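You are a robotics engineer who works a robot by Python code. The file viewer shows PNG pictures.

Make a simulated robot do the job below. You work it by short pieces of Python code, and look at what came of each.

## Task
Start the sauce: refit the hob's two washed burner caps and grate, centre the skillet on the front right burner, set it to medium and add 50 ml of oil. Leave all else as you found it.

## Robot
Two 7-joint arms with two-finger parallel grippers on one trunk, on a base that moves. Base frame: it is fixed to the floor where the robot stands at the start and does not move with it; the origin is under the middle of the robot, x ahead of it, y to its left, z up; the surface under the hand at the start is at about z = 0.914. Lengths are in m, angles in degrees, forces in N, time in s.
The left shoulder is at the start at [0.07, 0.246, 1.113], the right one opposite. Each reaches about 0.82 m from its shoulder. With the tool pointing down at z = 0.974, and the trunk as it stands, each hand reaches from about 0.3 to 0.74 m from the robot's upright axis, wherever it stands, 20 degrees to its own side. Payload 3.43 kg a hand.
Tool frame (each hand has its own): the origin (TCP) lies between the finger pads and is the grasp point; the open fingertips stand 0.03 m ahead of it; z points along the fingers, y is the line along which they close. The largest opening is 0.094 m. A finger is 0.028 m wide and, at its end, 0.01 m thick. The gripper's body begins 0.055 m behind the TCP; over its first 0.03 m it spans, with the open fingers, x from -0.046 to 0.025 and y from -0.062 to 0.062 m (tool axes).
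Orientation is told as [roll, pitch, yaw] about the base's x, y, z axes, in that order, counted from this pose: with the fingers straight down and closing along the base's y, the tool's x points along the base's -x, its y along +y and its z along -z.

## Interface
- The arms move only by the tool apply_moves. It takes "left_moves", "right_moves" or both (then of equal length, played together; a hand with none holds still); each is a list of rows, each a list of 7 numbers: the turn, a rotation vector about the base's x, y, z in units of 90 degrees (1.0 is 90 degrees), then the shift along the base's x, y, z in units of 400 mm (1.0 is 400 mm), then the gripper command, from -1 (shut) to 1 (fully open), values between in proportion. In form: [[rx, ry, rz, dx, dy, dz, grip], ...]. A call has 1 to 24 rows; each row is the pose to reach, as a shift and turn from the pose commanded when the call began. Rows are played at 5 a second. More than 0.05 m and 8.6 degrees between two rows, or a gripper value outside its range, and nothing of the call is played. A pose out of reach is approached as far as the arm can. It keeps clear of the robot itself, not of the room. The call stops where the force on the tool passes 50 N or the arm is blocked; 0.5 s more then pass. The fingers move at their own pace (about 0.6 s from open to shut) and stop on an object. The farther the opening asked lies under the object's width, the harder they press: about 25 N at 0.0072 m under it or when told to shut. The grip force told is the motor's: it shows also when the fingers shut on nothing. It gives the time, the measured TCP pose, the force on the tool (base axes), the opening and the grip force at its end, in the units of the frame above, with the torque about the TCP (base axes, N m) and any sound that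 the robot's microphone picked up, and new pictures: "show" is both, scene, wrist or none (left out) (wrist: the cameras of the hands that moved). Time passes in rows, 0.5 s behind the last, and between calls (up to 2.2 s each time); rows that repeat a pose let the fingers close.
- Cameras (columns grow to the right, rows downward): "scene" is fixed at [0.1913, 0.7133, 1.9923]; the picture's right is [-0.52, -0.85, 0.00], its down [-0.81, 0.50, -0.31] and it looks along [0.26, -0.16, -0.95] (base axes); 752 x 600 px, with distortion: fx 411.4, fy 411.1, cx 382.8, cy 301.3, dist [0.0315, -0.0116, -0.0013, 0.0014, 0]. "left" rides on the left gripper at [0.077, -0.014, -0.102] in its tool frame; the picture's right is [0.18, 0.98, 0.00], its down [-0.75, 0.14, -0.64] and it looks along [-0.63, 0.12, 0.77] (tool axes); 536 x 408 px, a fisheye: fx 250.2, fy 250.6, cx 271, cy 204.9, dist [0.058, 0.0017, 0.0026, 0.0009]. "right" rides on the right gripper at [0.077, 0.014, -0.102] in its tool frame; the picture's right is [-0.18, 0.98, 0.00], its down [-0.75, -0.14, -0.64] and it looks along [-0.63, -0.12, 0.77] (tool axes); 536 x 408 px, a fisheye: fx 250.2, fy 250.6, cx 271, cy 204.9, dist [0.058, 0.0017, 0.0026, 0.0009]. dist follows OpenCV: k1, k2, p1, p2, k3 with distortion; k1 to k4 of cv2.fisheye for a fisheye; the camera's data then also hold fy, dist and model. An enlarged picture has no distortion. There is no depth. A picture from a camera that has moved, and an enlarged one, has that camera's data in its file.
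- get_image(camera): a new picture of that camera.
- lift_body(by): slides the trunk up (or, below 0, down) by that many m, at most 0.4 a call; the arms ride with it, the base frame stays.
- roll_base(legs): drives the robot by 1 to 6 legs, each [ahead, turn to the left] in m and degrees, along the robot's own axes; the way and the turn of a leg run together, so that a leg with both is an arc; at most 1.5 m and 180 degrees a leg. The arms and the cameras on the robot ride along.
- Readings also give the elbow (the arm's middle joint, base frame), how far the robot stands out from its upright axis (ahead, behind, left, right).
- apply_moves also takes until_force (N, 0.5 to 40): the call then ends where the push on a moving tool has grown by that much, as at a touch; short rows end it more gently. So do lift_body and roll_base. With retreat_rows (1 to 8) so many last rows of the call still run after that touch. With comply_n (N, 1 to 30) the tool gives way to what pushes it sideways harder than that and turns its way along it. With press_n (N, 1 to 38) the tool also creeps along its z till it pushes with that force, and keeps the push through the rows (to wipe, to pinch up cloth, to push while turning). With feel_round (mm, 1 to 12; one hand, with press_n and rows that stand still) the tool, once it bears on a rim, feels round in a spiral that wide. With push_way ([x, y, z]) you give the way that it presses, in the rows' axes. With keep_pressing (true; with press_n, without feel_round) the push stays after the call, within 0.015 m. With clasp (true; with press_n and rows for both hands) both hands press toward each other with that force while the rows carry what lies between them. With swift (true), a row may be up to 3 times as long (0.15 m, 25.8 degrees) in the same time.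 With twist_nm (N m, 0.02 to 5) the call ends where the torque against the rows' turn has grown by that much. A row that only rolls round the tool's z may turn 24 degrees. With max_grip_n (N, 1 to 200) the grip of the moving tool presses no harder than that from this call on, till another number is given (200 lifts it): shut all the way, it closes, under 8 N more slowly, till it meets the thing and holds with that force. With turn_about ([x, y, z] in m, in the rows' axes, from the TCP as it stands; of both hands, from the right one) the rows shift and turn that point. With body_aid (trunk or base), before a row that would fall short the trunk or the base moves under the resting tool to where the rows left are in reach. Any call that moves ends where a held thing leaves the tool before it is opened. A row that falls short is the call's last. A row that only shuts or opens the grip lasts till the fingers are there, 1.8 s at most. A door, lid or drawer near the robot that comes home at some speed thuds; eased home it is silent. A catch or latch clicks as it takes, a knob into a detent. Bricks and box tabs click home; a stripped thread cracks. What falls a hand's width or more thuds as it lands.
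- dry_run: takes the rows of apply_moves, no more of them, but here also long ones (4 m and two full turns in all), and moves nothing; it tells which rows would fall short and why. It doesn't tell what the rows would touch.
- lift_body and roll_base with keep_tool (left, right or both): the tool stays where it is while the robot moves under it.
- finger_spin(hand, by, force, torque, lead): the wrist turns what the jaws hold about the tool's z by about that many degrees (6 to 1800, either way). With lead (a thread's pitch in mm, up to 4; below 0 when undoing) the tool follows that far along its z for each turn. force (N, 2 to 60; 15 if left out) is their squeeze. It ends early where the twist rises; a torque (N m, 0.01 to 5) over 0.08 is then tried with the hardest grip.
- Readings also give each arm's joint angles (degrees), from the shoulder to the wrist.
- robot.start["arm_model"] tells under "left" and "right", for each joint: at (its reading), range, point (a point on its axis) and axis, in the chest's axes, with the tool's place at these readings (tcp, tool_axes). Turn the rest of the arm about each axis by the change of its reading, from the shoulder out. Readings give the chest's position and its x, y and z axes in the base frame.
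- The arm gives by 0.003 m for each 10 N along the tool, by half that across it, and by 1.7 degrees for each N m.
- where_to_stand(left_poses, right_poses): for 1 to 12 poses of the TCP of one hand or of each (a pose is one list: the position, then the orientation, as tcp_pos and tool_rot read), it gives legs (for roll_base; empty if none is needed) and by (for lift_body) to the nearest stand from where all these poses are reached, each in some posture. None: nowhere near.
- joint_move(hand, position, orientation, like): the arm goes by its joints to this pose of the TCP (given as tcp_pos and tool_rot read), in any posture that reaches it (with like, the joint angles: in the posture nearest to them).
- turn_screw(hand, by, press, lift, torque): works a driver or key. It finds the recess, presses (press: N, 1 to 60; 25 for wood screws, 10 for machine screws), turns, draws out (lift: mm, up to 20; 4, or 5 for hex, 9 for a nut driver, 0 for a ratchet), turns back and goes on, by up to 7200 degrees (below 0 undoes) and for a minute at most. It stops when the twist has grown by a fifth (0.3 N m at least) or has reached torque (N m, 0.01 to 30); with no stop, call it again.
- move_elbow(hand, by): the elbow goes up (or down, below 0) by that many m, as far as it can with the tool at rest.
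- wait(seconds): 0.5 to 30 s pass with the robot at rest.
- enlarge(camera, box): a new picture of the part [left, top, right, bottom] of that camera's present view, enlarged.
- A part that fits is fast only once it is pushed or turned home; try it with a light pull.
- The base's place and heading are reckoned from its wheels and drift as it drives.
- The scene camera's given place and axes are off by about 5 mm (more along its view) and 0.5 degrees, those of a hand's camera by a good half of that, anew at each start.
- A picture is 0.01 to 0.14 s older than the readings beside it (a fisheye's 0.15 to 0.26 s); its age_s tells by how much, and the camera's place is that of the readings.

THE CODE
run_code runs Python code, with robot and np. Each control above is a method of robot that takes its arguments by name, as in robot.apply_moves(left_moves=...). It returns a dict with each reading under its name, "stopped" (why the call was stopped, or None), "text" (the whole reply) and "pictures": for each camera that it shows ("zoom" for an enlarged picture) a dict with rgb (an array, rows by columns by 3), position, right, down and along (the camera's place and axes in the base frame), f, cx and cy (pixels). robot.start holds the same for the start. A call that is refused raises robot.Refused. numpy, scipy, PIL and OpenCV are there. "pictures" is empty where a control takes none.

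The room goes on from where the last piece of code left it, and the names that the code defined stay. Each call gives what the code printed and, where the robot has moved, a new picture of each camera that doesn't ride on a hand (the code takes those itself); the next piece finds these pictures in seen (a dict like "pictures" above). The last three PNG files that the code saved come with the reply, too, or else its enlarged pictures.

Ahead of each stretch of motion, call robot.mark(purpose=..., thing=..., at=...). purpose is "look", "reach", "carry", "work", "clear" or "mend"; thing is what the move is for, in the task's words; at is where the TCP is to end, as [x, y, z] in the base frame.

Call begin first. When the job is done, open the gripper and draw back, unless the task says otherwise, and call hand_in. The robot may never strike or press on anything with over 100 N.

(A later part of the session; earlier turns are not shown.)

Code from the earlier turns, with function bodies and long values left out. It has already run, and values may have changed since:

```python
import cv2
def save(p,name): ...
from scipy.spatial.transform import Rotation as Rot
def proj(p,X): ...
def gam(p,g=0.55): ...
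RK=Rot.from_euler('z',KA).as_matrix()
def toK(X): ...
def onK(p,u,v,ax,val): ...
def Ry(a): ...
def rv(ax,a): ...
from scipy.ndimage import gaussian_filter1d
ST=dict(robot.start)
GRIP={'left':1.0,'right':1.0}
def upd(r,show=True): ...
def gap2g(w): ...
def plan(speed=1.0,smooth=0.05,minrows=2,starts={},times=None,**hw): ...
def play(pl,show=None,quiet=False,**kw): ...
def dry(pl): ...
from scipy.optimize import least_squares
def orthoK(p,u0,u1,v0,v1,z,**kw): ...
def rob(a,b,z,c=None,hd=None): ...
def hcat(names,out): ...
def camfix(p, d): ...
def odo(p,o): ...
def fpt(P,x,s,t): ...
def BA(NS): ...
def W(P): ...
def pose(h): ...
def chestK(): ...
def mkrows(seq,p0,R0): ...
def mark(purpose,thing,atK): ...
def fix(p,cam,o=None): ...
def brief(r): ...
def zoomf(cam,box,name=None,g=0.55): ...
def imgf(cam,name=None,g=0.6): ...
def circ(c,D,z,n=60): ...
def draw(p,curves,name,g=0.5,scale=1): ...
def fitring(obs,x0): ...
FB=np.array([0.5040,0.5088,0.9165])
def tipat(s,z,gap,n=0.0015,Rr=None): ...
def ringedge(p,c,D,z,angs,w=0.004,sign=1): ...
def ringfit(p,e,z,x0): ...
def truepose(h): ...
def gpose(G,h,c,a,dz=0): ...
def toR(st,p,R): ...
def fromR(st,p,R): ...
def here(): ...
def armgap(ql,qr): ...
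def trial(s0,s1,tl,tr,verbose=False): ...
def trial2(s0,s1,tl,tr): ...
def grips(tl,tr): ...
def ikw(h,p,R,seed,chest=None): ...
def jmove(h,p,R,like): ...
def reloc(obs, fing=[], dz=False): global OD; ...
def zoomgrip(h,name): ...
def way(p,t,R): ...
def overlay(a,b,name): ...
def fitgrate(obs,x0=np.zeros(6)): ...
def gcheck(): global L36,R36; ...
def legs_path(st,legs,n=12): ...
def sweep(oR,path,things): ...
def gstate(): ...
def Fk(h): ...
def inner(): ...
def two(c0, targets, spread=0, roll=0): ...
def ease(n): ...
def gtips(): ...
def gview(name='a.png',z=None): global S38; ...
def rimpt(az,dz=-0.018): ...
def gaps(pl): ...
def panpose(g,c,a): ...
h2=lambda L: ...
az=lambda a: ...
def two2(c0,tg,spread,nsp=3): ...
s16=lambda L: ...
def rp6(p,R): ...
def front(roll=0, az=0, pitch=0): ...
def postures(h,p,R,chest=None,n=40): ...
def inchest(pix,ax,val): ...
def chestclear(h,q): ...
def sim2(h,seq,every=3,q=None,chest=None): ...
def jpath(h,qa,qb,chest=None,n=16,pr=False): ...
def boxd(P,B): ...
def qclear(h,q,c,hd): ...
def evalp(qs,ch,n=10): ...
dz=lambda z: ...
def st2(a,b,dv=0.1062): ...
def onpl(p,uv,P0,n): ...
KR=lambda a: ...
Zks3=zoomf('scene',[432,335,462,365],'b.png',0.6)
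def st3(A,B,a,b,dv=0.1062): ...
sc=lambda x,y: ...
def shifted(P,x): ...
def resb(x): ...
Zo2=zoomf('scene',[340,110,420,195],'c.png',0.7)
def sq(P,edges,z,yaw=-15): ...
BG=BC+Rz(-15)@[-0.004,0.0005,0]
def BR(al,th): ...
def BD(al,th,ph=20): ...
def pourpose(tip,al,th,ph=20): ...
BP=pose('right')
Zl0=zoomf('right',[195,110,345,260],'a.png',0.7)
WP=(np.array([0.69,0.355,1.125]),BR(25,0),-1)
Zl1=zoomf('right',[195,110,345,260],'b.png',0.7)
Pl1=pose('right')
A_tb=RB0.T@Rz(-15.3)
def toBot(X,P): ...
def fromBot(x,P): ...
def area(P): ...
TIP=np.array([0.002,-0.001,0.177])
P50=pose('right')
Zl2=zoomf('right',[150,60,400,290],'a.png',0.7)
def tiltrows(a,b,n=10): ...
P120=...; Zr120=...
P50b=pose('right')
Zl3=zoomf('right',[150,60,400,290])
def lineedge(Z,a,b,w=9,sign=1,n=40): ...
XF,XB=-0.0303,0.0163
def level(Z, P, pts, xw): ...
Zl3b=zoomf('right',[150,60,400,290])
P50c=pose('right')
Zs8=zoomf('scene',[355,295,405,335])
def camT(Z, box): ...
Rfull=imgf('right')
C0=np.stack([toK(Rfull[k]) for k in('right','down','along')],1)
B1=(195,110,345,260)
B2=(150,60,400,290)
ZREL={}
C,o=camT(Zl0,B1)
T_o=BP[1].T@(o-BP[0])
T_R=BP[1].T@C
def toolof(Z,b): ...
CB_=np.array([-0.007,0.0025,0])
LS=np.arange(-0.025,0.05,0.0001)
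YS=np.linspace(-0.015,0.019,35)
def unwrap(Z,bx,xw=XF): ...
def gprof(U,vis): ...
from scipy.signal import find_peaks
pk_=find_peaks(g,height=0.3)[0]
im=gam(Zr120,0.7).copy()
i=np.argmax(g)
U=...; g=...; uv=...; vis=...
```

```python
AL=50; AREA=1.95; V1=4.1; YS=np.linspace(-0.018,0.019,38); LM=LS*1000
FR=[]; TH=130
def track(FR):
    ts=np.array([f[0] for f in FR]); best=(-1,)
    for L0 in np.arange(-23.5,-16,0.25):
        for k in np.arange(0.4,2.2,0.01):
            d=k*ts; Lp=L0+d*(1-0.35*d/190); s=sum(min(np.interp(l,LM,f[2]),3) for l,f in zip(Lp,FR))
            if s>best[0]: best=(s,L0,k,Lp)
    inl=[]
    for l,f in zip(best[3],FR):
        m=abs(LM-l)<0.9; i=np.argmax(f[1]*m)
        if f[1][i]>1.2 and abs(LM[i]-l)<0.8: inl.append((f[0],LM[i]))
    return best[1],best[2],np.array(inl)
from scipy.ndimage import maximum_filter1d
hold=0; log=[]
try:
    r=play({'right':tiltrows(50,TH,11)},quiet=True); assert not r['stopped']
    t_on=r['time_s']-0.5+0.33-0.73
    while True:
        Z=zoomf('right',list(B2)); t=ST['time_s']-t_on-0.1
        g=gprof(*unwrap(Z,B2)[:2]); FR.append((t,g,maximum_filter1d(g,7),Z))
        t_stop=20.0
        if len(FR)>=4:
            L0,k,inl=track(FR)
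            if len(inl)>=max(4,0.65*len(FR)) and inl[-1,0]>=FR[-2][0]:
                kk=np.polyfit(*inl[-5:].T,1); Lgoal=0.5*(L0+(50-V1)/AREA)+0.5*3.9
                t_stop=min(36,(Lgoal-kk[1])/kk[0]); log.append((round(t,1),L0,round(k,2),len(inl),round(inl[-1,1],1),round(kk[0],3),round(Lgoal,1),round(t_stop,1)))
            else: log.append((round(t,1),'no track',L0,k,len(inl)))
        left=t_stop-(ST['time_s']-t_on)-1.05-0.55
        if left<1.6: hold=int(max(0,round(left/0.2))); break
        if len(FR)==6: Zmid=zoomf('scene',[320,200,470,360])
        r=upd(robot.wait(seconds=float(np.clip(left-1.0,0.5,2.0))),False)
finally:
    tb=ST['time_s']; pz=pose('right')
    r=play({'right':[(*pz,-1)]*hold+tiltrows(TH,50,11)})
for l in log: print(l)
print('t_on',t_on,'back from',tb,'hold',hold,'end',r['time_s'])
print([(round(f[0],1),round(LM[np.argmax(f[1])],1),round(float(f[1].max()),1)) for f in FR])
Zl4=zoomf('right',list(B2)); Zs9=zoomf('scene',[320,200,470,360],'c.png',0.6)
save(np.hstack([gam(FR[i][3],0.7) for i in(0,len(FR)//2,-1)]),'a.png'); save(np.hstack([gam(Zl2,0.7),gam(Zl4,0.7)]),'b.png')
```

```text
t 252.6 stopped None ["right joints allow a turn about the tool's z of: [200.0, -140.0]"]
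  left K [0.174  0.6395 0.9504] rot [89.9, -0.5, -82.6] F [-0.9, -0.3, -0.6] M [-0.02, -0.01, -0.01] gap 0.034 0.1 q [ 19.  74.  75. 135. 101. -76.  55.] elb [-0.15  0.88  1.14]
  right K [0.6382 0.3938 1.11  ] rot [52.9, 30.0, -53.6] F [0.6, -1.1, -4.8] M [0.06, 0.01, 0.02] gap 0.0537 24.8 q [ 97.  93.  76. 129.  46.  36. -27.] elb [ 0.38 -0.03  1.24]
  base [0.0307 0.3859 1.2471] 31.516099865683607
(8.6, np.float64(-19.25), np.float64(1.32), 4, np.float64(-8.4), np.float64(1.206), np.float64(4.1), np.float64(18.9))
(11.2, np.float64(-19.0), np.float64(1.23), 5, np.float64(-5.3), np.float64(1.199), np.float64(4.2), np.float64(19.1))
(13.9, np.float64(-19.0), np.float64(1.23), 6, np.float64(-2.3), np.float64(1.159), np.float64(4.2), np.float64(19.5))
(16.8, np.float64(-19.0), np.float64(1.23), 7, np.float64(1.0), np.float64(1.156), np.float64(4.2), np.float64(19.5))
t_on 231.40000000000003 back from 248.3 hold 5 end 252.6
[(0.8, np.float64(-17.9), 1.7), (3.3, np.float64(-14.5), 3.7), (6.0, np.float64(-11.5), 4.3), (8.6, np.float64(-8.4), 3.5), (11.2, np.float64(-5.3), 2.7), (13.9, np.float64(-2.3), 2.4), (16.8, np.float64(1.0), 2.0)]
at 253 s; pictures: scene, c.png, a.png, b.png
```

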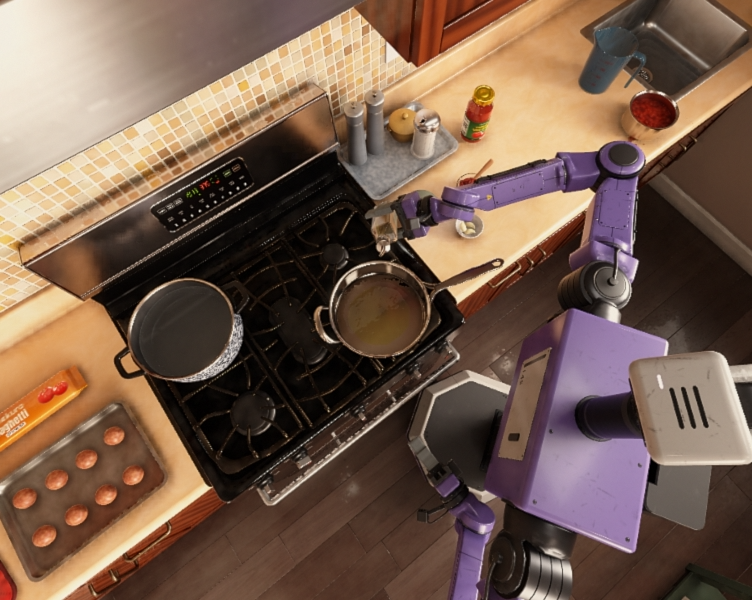

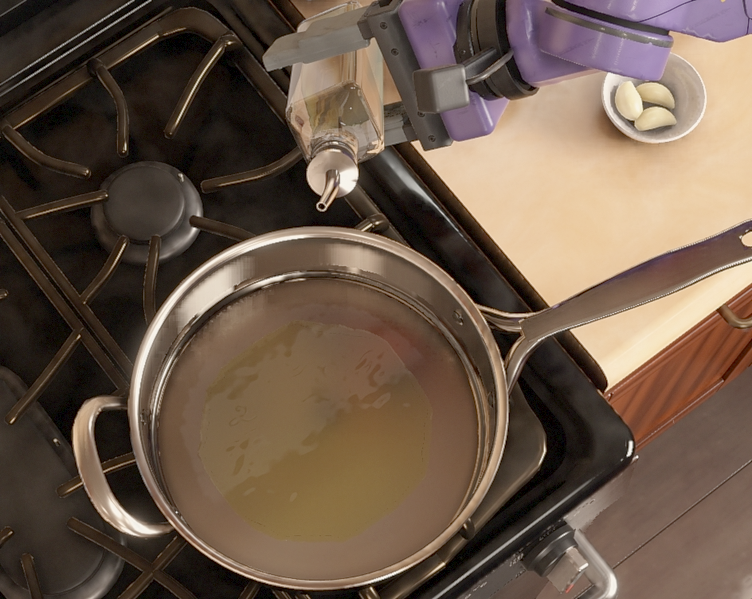

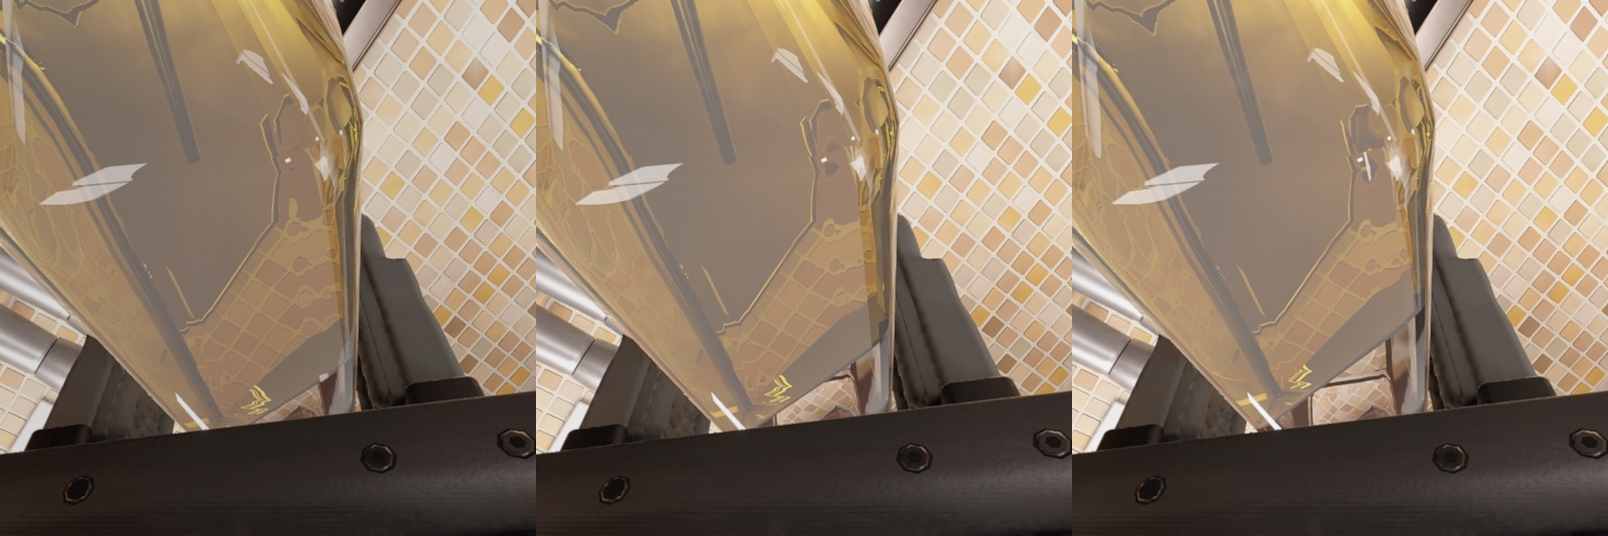

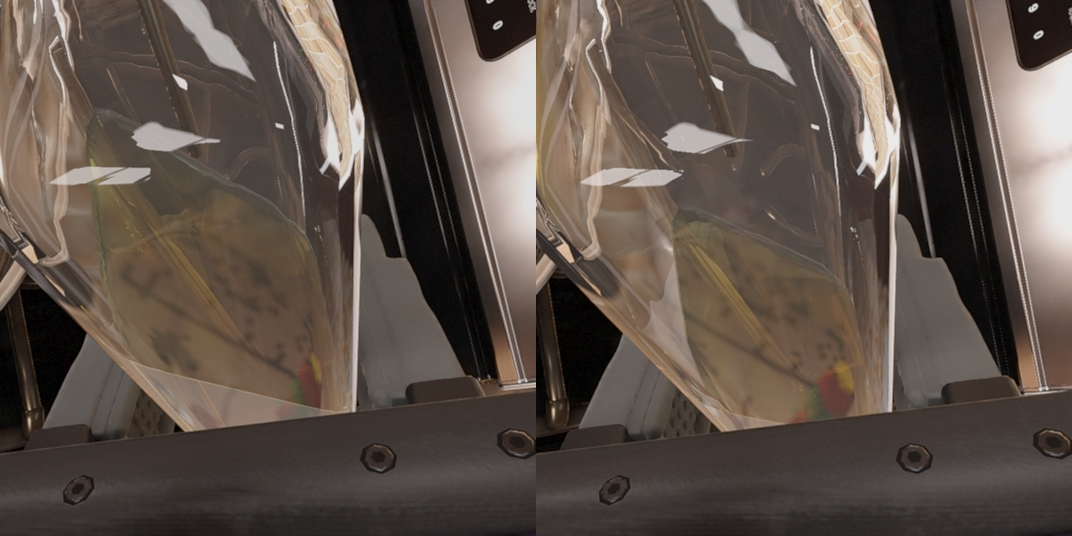

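```python
P=toolof(Zl4,B2)
pts,e=lineedge(Zl4,(188,415),(228,422),w=4); print(pts,e,level(Zl4,P,pts,XF)*1000)
pb,e2=lineedge(Zl4,(175,215),(285,264),sign=-1); print(pb,e2,level(Zl4,P,pb,XB)*1000)
pb,e2=lineedge(Zl2,(190,158),(290,218),sign=-1); print(pb,e2,level(Zl2,toolof(Zl2,B2),pb,XB)*1000)
save(np.hstack([cv2.resize(gam(z,0.7)[90:440,70:370],None,fx=2,fy=2,interpolation=cv2.INTER_CUBIC) for z in(Zl2,Zl4)]),'a.png')
Zs10=zoomf('scene',[335,270,425,360]); orthoK(Zs10,0.39,0.62,0.395,0.625,0.953,res=0.0003,grid=0.02,g=0.7,name='b.png')
```

```text
[(188, np.float64(411.93852495421163)), (208.0, np.float64(415.0865282850855)), (228, np.float64(418.2345316159594))] 0.5615343886011033 [-2.2416 -1.5155 -0.7544]
[(175, np.float64(216.0943039225063)), (230.0, np.float64(240.68464003688817)), (285, np.float64(265.27497615127004))] 0.4518351722438467 [-3.8753 -3.5593 -3.1901]
[(190, np.float64(167.37983531460418)), (240.0, np.float64(190.37082710331353)), (290, np.float64(213.36181889202288))] 1.4697887102577312 [18.7836 20.2017 21.8127]
at 253 s; pictures: a.png, b.png
```

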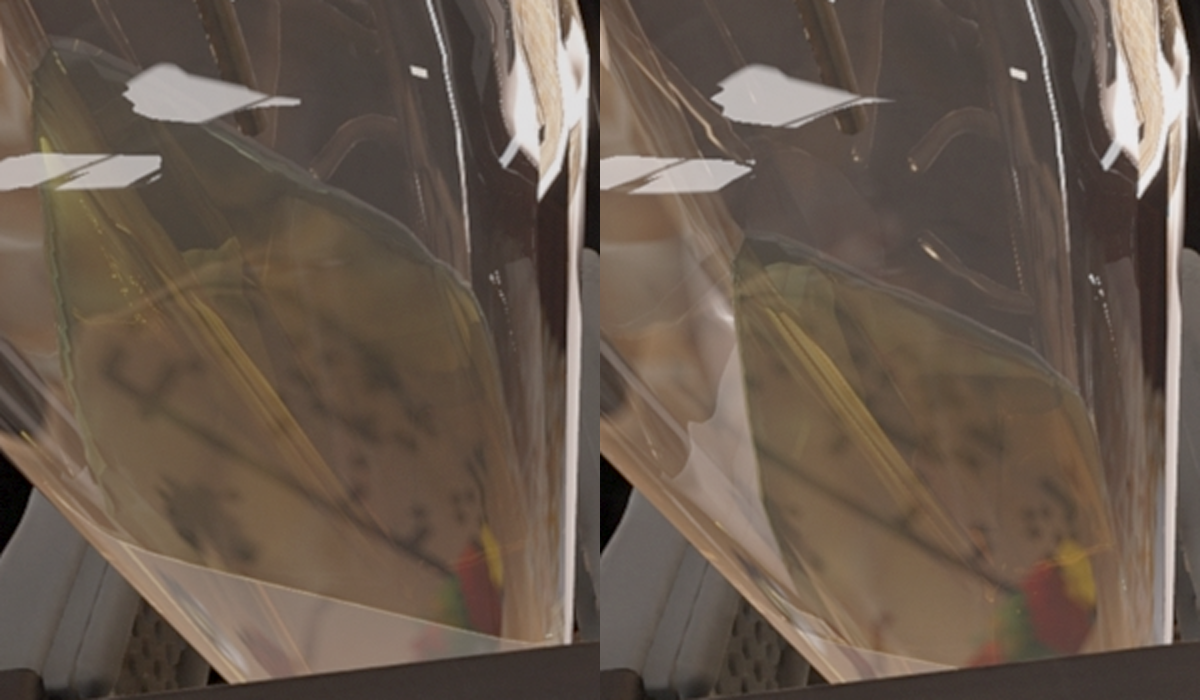

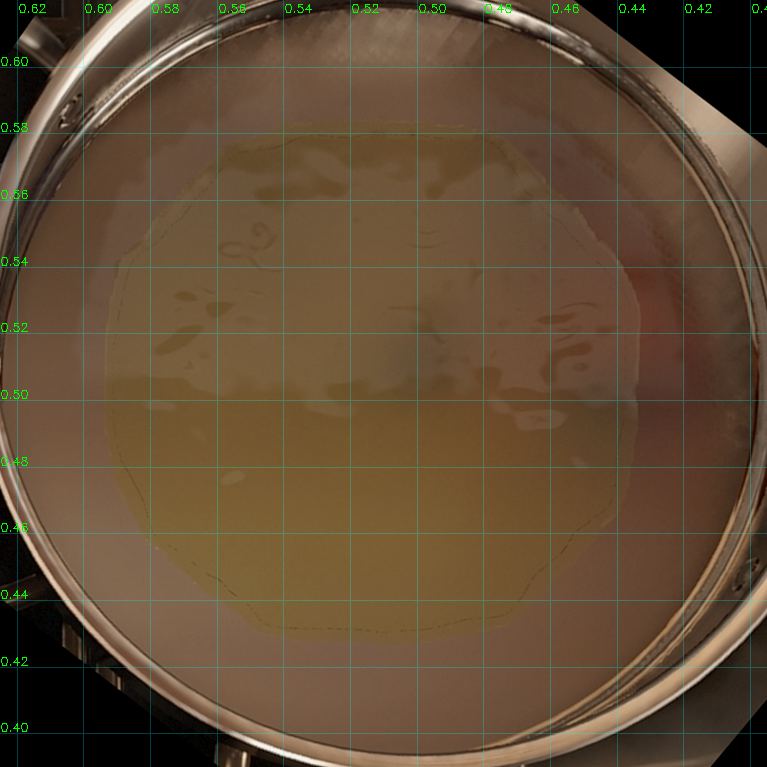

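```python
mark('carry','oil bottle',BP[0])
pl=plan(right=[WP,(BG+[-0.06,0.04,0.10],BR(-5,0),-1),(BP[0]+[-0.003,0,0.05],BP[1],-1),(BP[0]+[0,0,0.009],BP[1],-1)],speed=0.9,smooth=0.035)
sim2('right',pl['right'],4); print(len(pl['right']))
r=play(pl); assert not r['stopped']
p,R=pose('right')
rows=[(np.r_[p[:2]+(BP[0][:2]-p[:2])*min(1,s*2),p[2]+(BP[0][2]-0.005-p[2])*s],BP[1],-1) for s in np.linspace(0,1,6)[1:]]
r=play({'right':rows},until_force=3.5)
print(Fk('right'),pose('right')[0]-BP[0])
R52=imgf('right','a.png'); Zl5=zoomf('right',list(B1),'b.png',0.7)
```

```text
0 [0.64  0.392 1.111] [ 97.  93.  76. 130.  43.  36. -22.] err 0.000 elb [ 0.38 -0.03  1.24] chest (0.246, 'fore') {}
4 [0.661 0.377 1.117] [ 98.  94.  72. 130.  19.  36.  23.] err 0.000 elb [ 0.38 -0.03  1.24] chest (0.243, 'fore') {}
8 [0.682 0.361 1.123] [100.  92.  69. 130.   2.  48.  58.] err 0.000 elb [ 0.39 -0.03  1.24] chest (0.24, 'fore') {}
12 [0.753 0.319 1.112] [100.  82.  68. 118.  -8.  71.  73.] err 0.000 elb [0.43 0.01 1.25] chest (0.274, 'fore') {}
16 [0.847 0.259 1.03 ] [ 90.  65.  65.  89. -10.  76.  88.] err 0.000 elb [0.47 0.07 1.23] chest (0.287, 'elbow') {'gpot': (0.03, 'hand')}
17 [0.849 0.258 1.013] [ 88.  64.  65.  86. -10.  75.  90.] err 0.000 elb [0.48 0.08 1.23] chest (0.285, 'elbow') {'gpot': (0.015, 'hand')}
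18
t 256.8 stopped None ["right joints allow a turn about the tool's z of: [90.0, -360.0]"]
  left K [0.1742 0.6396 0.9504] rot [89.8, -0.6, -82.6] F [1.1, -0.7, 0.1] M [0.01, 0.0, 0.01] gap 0.034 0.1 q [ 19.  74.  75. 135. 101. -76.  55.] elb [-0.15  0.88  1.14]
  right K [0.8521 0.2558 1.0112] rot [0.7, 69.9, 172.2] F [-1.1, -0.2, -4.0] M [-0.04, -0.03, -0.03] gap 0.0537 24.6 q [ 87.  64.  66.  86. -10.  74.  90.] elb [0.48 0.08 1.23]
  base [0.0309 0.3859 1.247 ] 31.516099865683607
t 258.4 stopped stopped in row 5 (right hand): the force on the tool changed by as much as was asked; the commanded pose now lies on the row's line, as far along as the tool got ["right joints allow a turn about the tool's z of: [90.0, -360.0]"]
  left K [0.1741 0.6394 0.9504] rot [89.9, -0.6, -82.7] F [-0.2, 0.4, 0.4] M [0.02, -0.01, 0.02] gap 0.034 0.0 q [ 19.  74.  75. 135. 101. -76.  55.] elb [-0.16  0.88  1.14]
  right K [0.8471 0.2584 1.0028] rot [-0.3, 70.2, 171.4] F [-0.4, -0.3, -1.5] M [0.06, 0.03, -0.01] gap 0.0537 24.9 q [ 86.  63.  66.  86. -12.  75.  91.] elb [0.48 0.08 1.23]
  base [0.0307 0.3858 1.247 ] 31.516099865683607
[-0.4339 -0.2484 -1.5   ] [-0.0021  0.0008 -0.0013]
at 258 s; pictures: scene, a.png, b.png
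```

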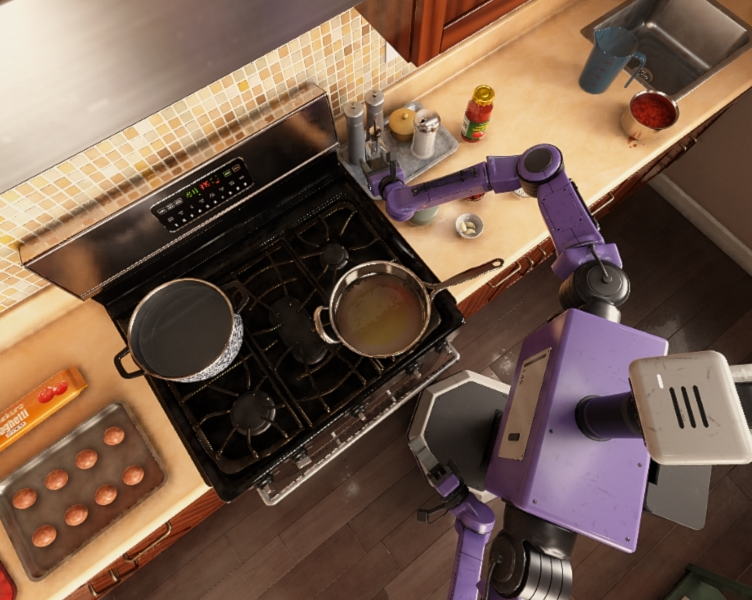

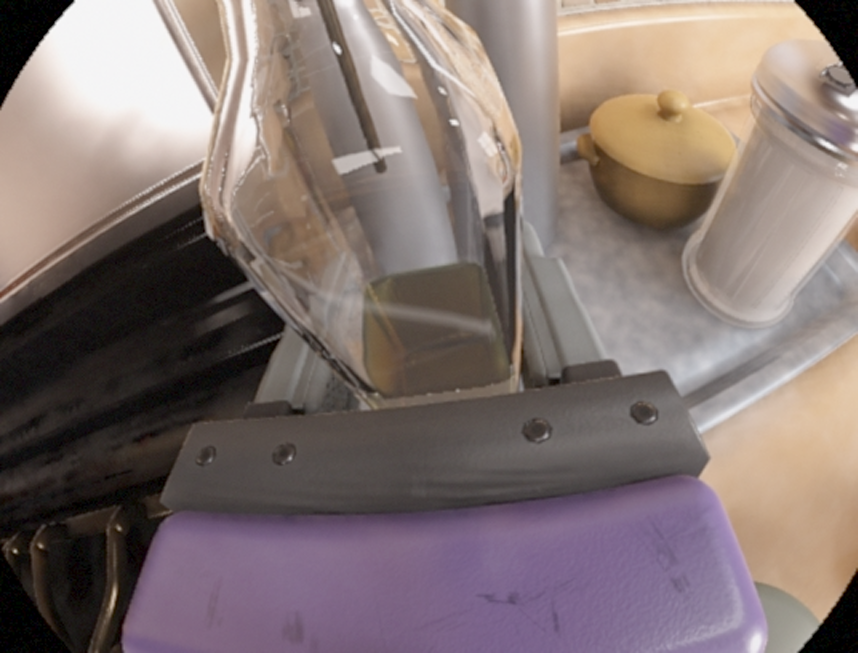

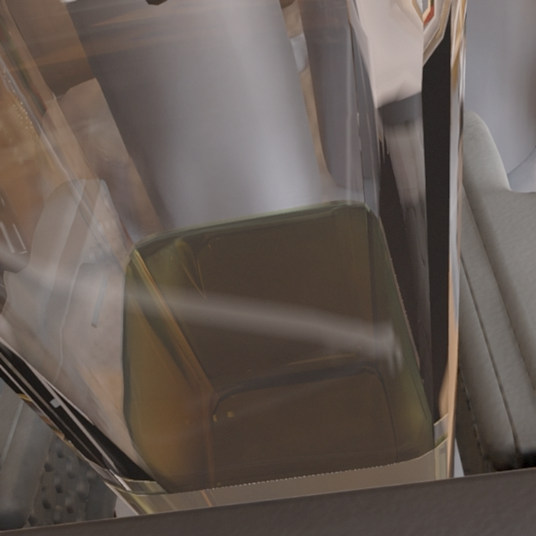

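```python
pts,e=lineedge(Zl5,(200,490),(400,462)); Lend=level(Zl5,toolof(Zl5,B1),pts,XF)*1000; print(Lend,'drop mm',22.28-Lend[1],'ml',(22.28-Lend[1])*AREA)
p,R=pose('right'); g3=gap2g(0.08); endp=np.array([0.66,0.13,1.16])
mark('clear','oil bottle',endp)
GRIP['right']=g3
pl=plan(right=[(p-0.085*R[:,2]+[0,0,0.015],R,1),(np.array([0.72,0.25,1.12]),front(0,-8,20),1),(endp,front(0,10,20),1)],speed=0.65,smooth=0.04)
rows=[(p,R,gap2g(0.062)),(p,R,g3),(p,R,g3),(p-0.002*R[:,2],R,g3)]+pl['right']
sim2('right',rows,3); dry({'right':rows})
pl_,Rl_=pose('left')
r=play({'right':rows,'left':[(pl_,Rl_,1)]*len(rows)})
Zo3=zoomf('scene',[340,110,420,195]); save(np.hstack([gam(Zo2,0.7),gam(Zo3,0.7)]),'a.png')
Zh=zoomf('scene',[270,180,510,400],'b.png',0.55)
L53=imgf('left','c.png')
```

```text
[-2.5886 -2.1664 -1.759 ] drop mm 24.44637992245231 ml 47.670440848782
0 [0.847 0.258 1.003] [ 86.  63.  66.  86. -11.  75.  91.] err 0.000 elb [0.48 0.08 1.22] chest (0.284, 'elbow') {'gpot': (0.005, 'hand')}
3 [0.845 0.259 1.003] [ 86.  63.  66.  86. -12.  75.  91.] err 0.000 elb [0.48 0.08 1.22] chest (0.284, 'elbow') {'gpot': (0.005, 'hand')}
6 [0.789 0.274 1.036] [ 91.  69.  65. 103. -16.  88.  84.] err 0.000 elb [0.46 0.06 1.24] chest (0.291, 'elbow') {'gpot': (0.035, 'hand')}
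9 [0.732 0.257 1.102] [ 99.  86.  66. 123. -16.  90.  72.] err 0.000 elb [ 0.41 -0.01  1.24] chest (0.262, 'fore') {}
12 [0.689 0.189 1.14 ] [103. 113.  71. 135.  -2.  64.  60.] err 0.000 elb [ 0.29 -0.07  1.22] chest (0.252, 'fore') {}
15 [0.66 0.13 1.16] [ 98. 132.  81. 137.  25.  39.  44.] err 0.000 elb [ 0.2  -0.08  1.22] chest (0.264, 'elbow') {}
16 rows: every row is in reach
t 263.4 stopped None ["left joints allow a turn about the tool's z of: [230.0, -110.0]", "right joints allow a turn about the tool's z of: [170.0, -320.0]"]
  left K [0.1735 0.6398 0.9503] rot [89.9, -0.6, -82.7] F [-0.6, -0.4, -0.2] M [-0.03, -0.01, 0.01] gap 0.0941 0.0 q [ 19.  73.  75. 134. 101. -76.  55.] elb [-0.16  0.88  1.14]
  right K [0.6582 0.1331 1.1604] rot [0.3, 70.1, -162.4] F [-0.2, 0.4, -0.7] M [-0.03, 0.01, 0.02] gap 0.0942 0.0 q [ 97. 132.  81. 137.  24.  39.  44.] elb [ 0.2  -0.07  1.22]
  base [0.0305 0.3876 1.2484] 31.516099865683607
at 263 s; pictures: scene, a.png, b.png, c.png
```

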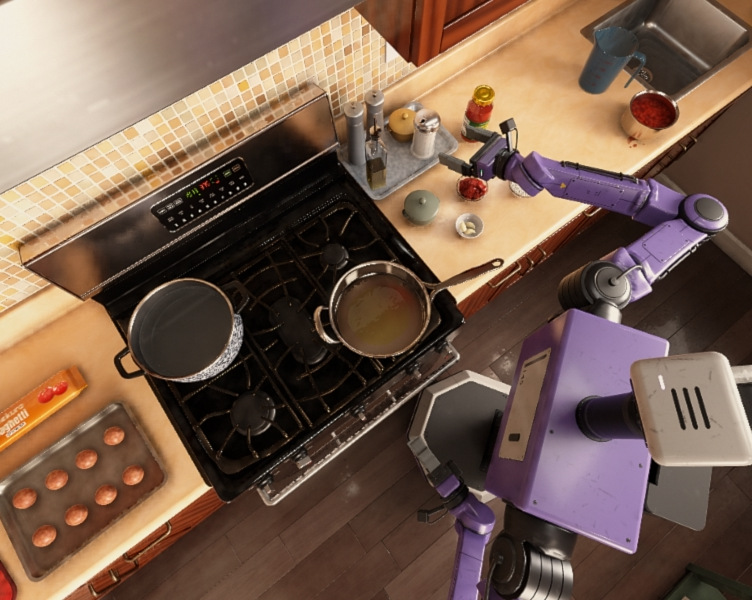

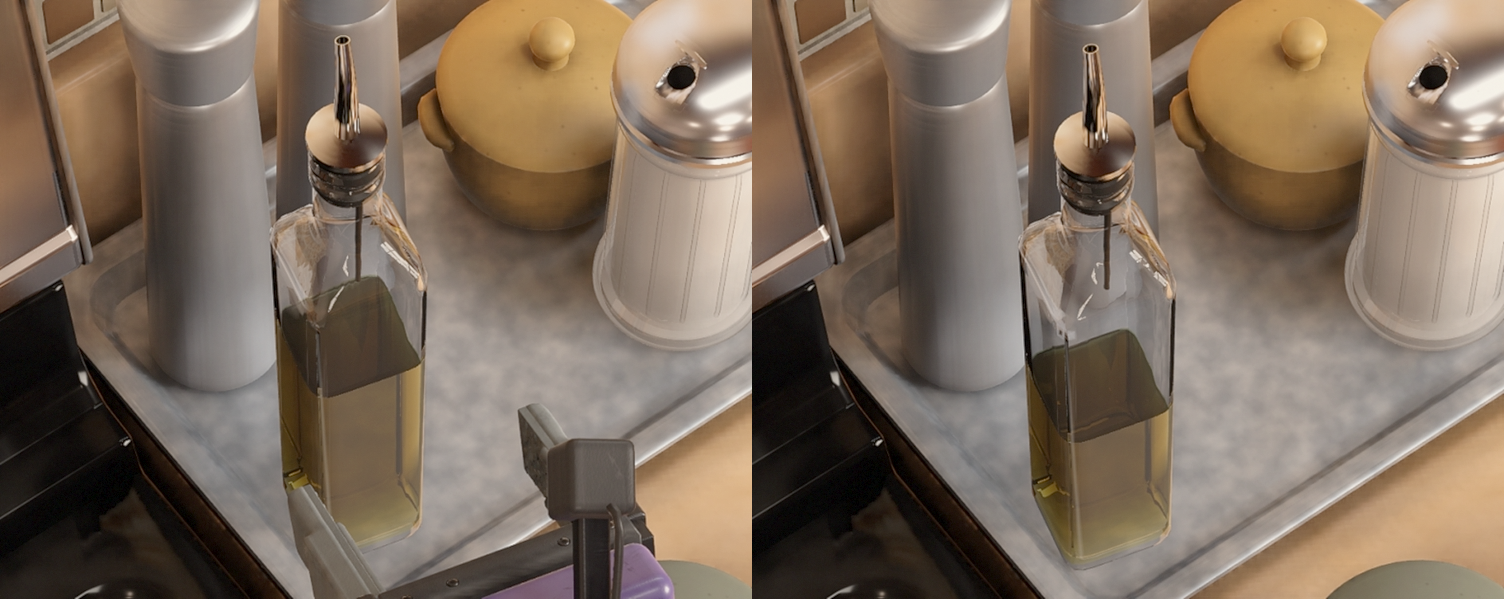

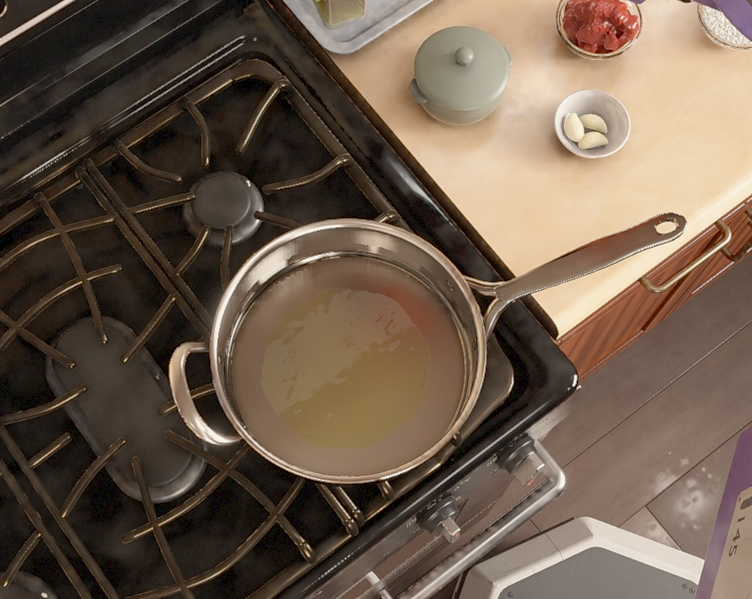

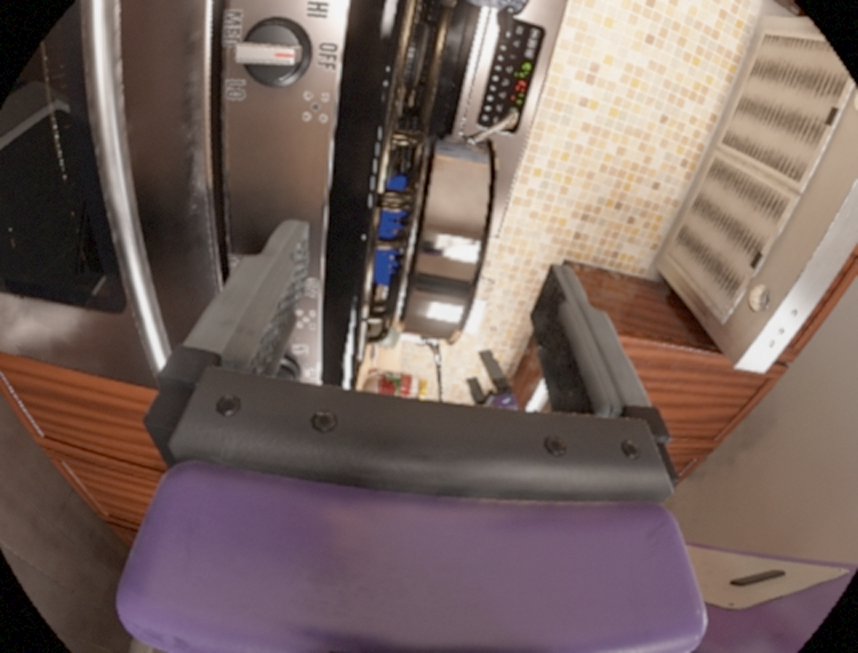

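```python
sh=onK(Zo3,1090-752,49,2,1.181)-onK(Zo2,343,41,2,1.181); print('bottle shift',sh)
F0=onK(Zo2,370,385,2,1.026); F1=onpl(Zo3,(1120-752,430),F0+sh,az(-15)); print('drop',F0[2]-F1[2],(F0[2]-F1[2])*1950)
Zk9=zoomf('scene',[432,335,462,365])
upv=Ry(6)@[0,0,1]; n6=Ry(6)@[1,0,0]
rt=onK(Zks3,407,349,2,0.853); cen=rt-0.0186*upv
draw(Zk9,[[cen+rv(n6,-157)@(upv*s) for s in np.linspace(-0.0186,0.0186,14)]],'a.png',0.6)
S0=robot.start['pictures']['scene']; S1=robot.get_image(camera='scene')['pictures']['scene']
save(np.hstack([gam(S0,0.75),gam(S1,0.75)]),'b.png')
Zp4=zoomf('scene',[300,230,460,370])
e=ringedge(Zp4,(0.505,0.51),0.253,1.016,[-80,-60,-40,-20,0,20,40,50,100,120,140,160,180,205,225],w=0.004,sign=-1)
print(ringfit(Zp4,e,1.016,[.5,.5,.25]),FB)
```

```text
bottle shift [-0.0016  0.0034  0.    ]
drop 0.02457379050718811 47.918891489016815
(array([0.5059, 0.5107, 0.2527]), np.float64(0.00013419135918521508)) [0.504  0.5088 0.9165]
at 263 s; pictures: a.png, b.png
```

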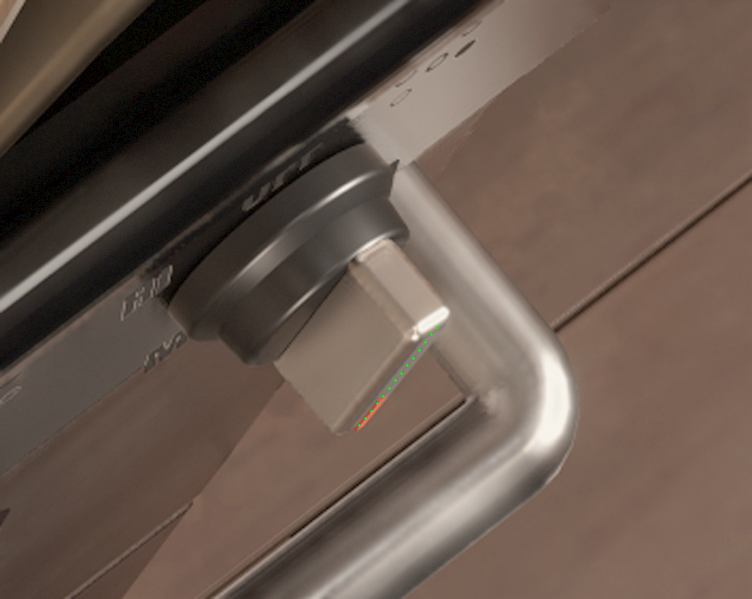

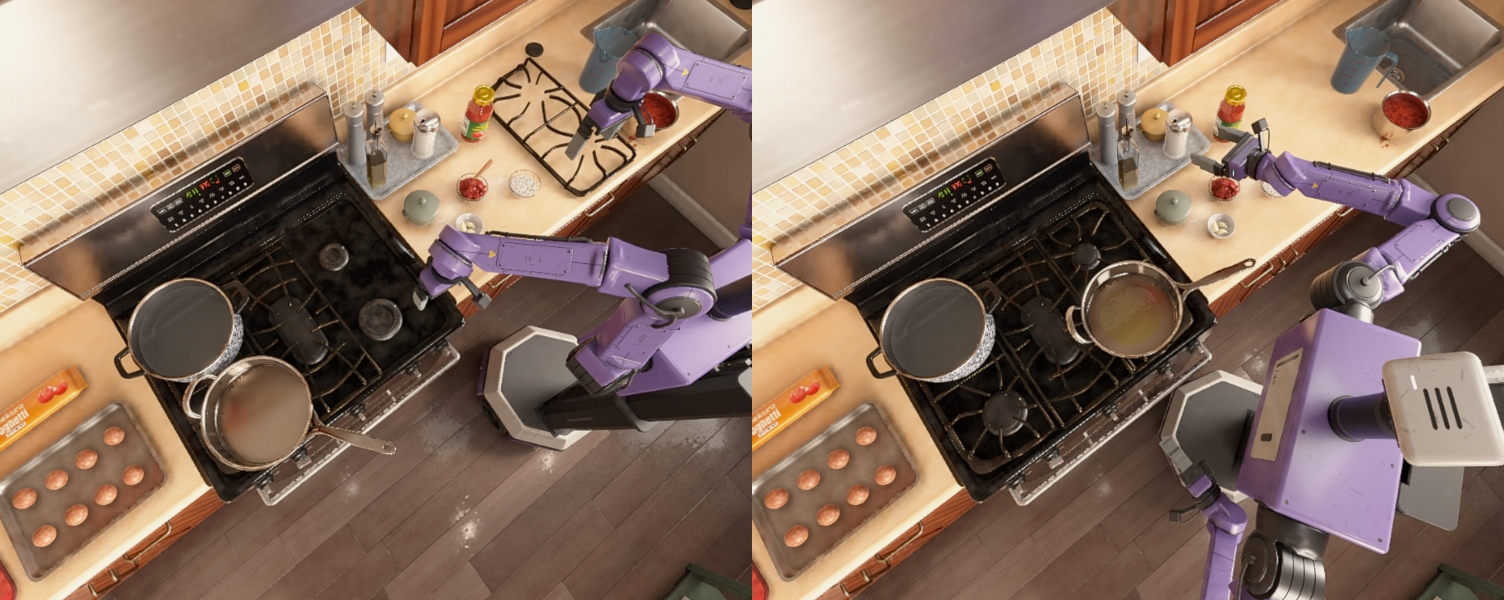

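Request:
hand_in()

```text
Handed in.
```

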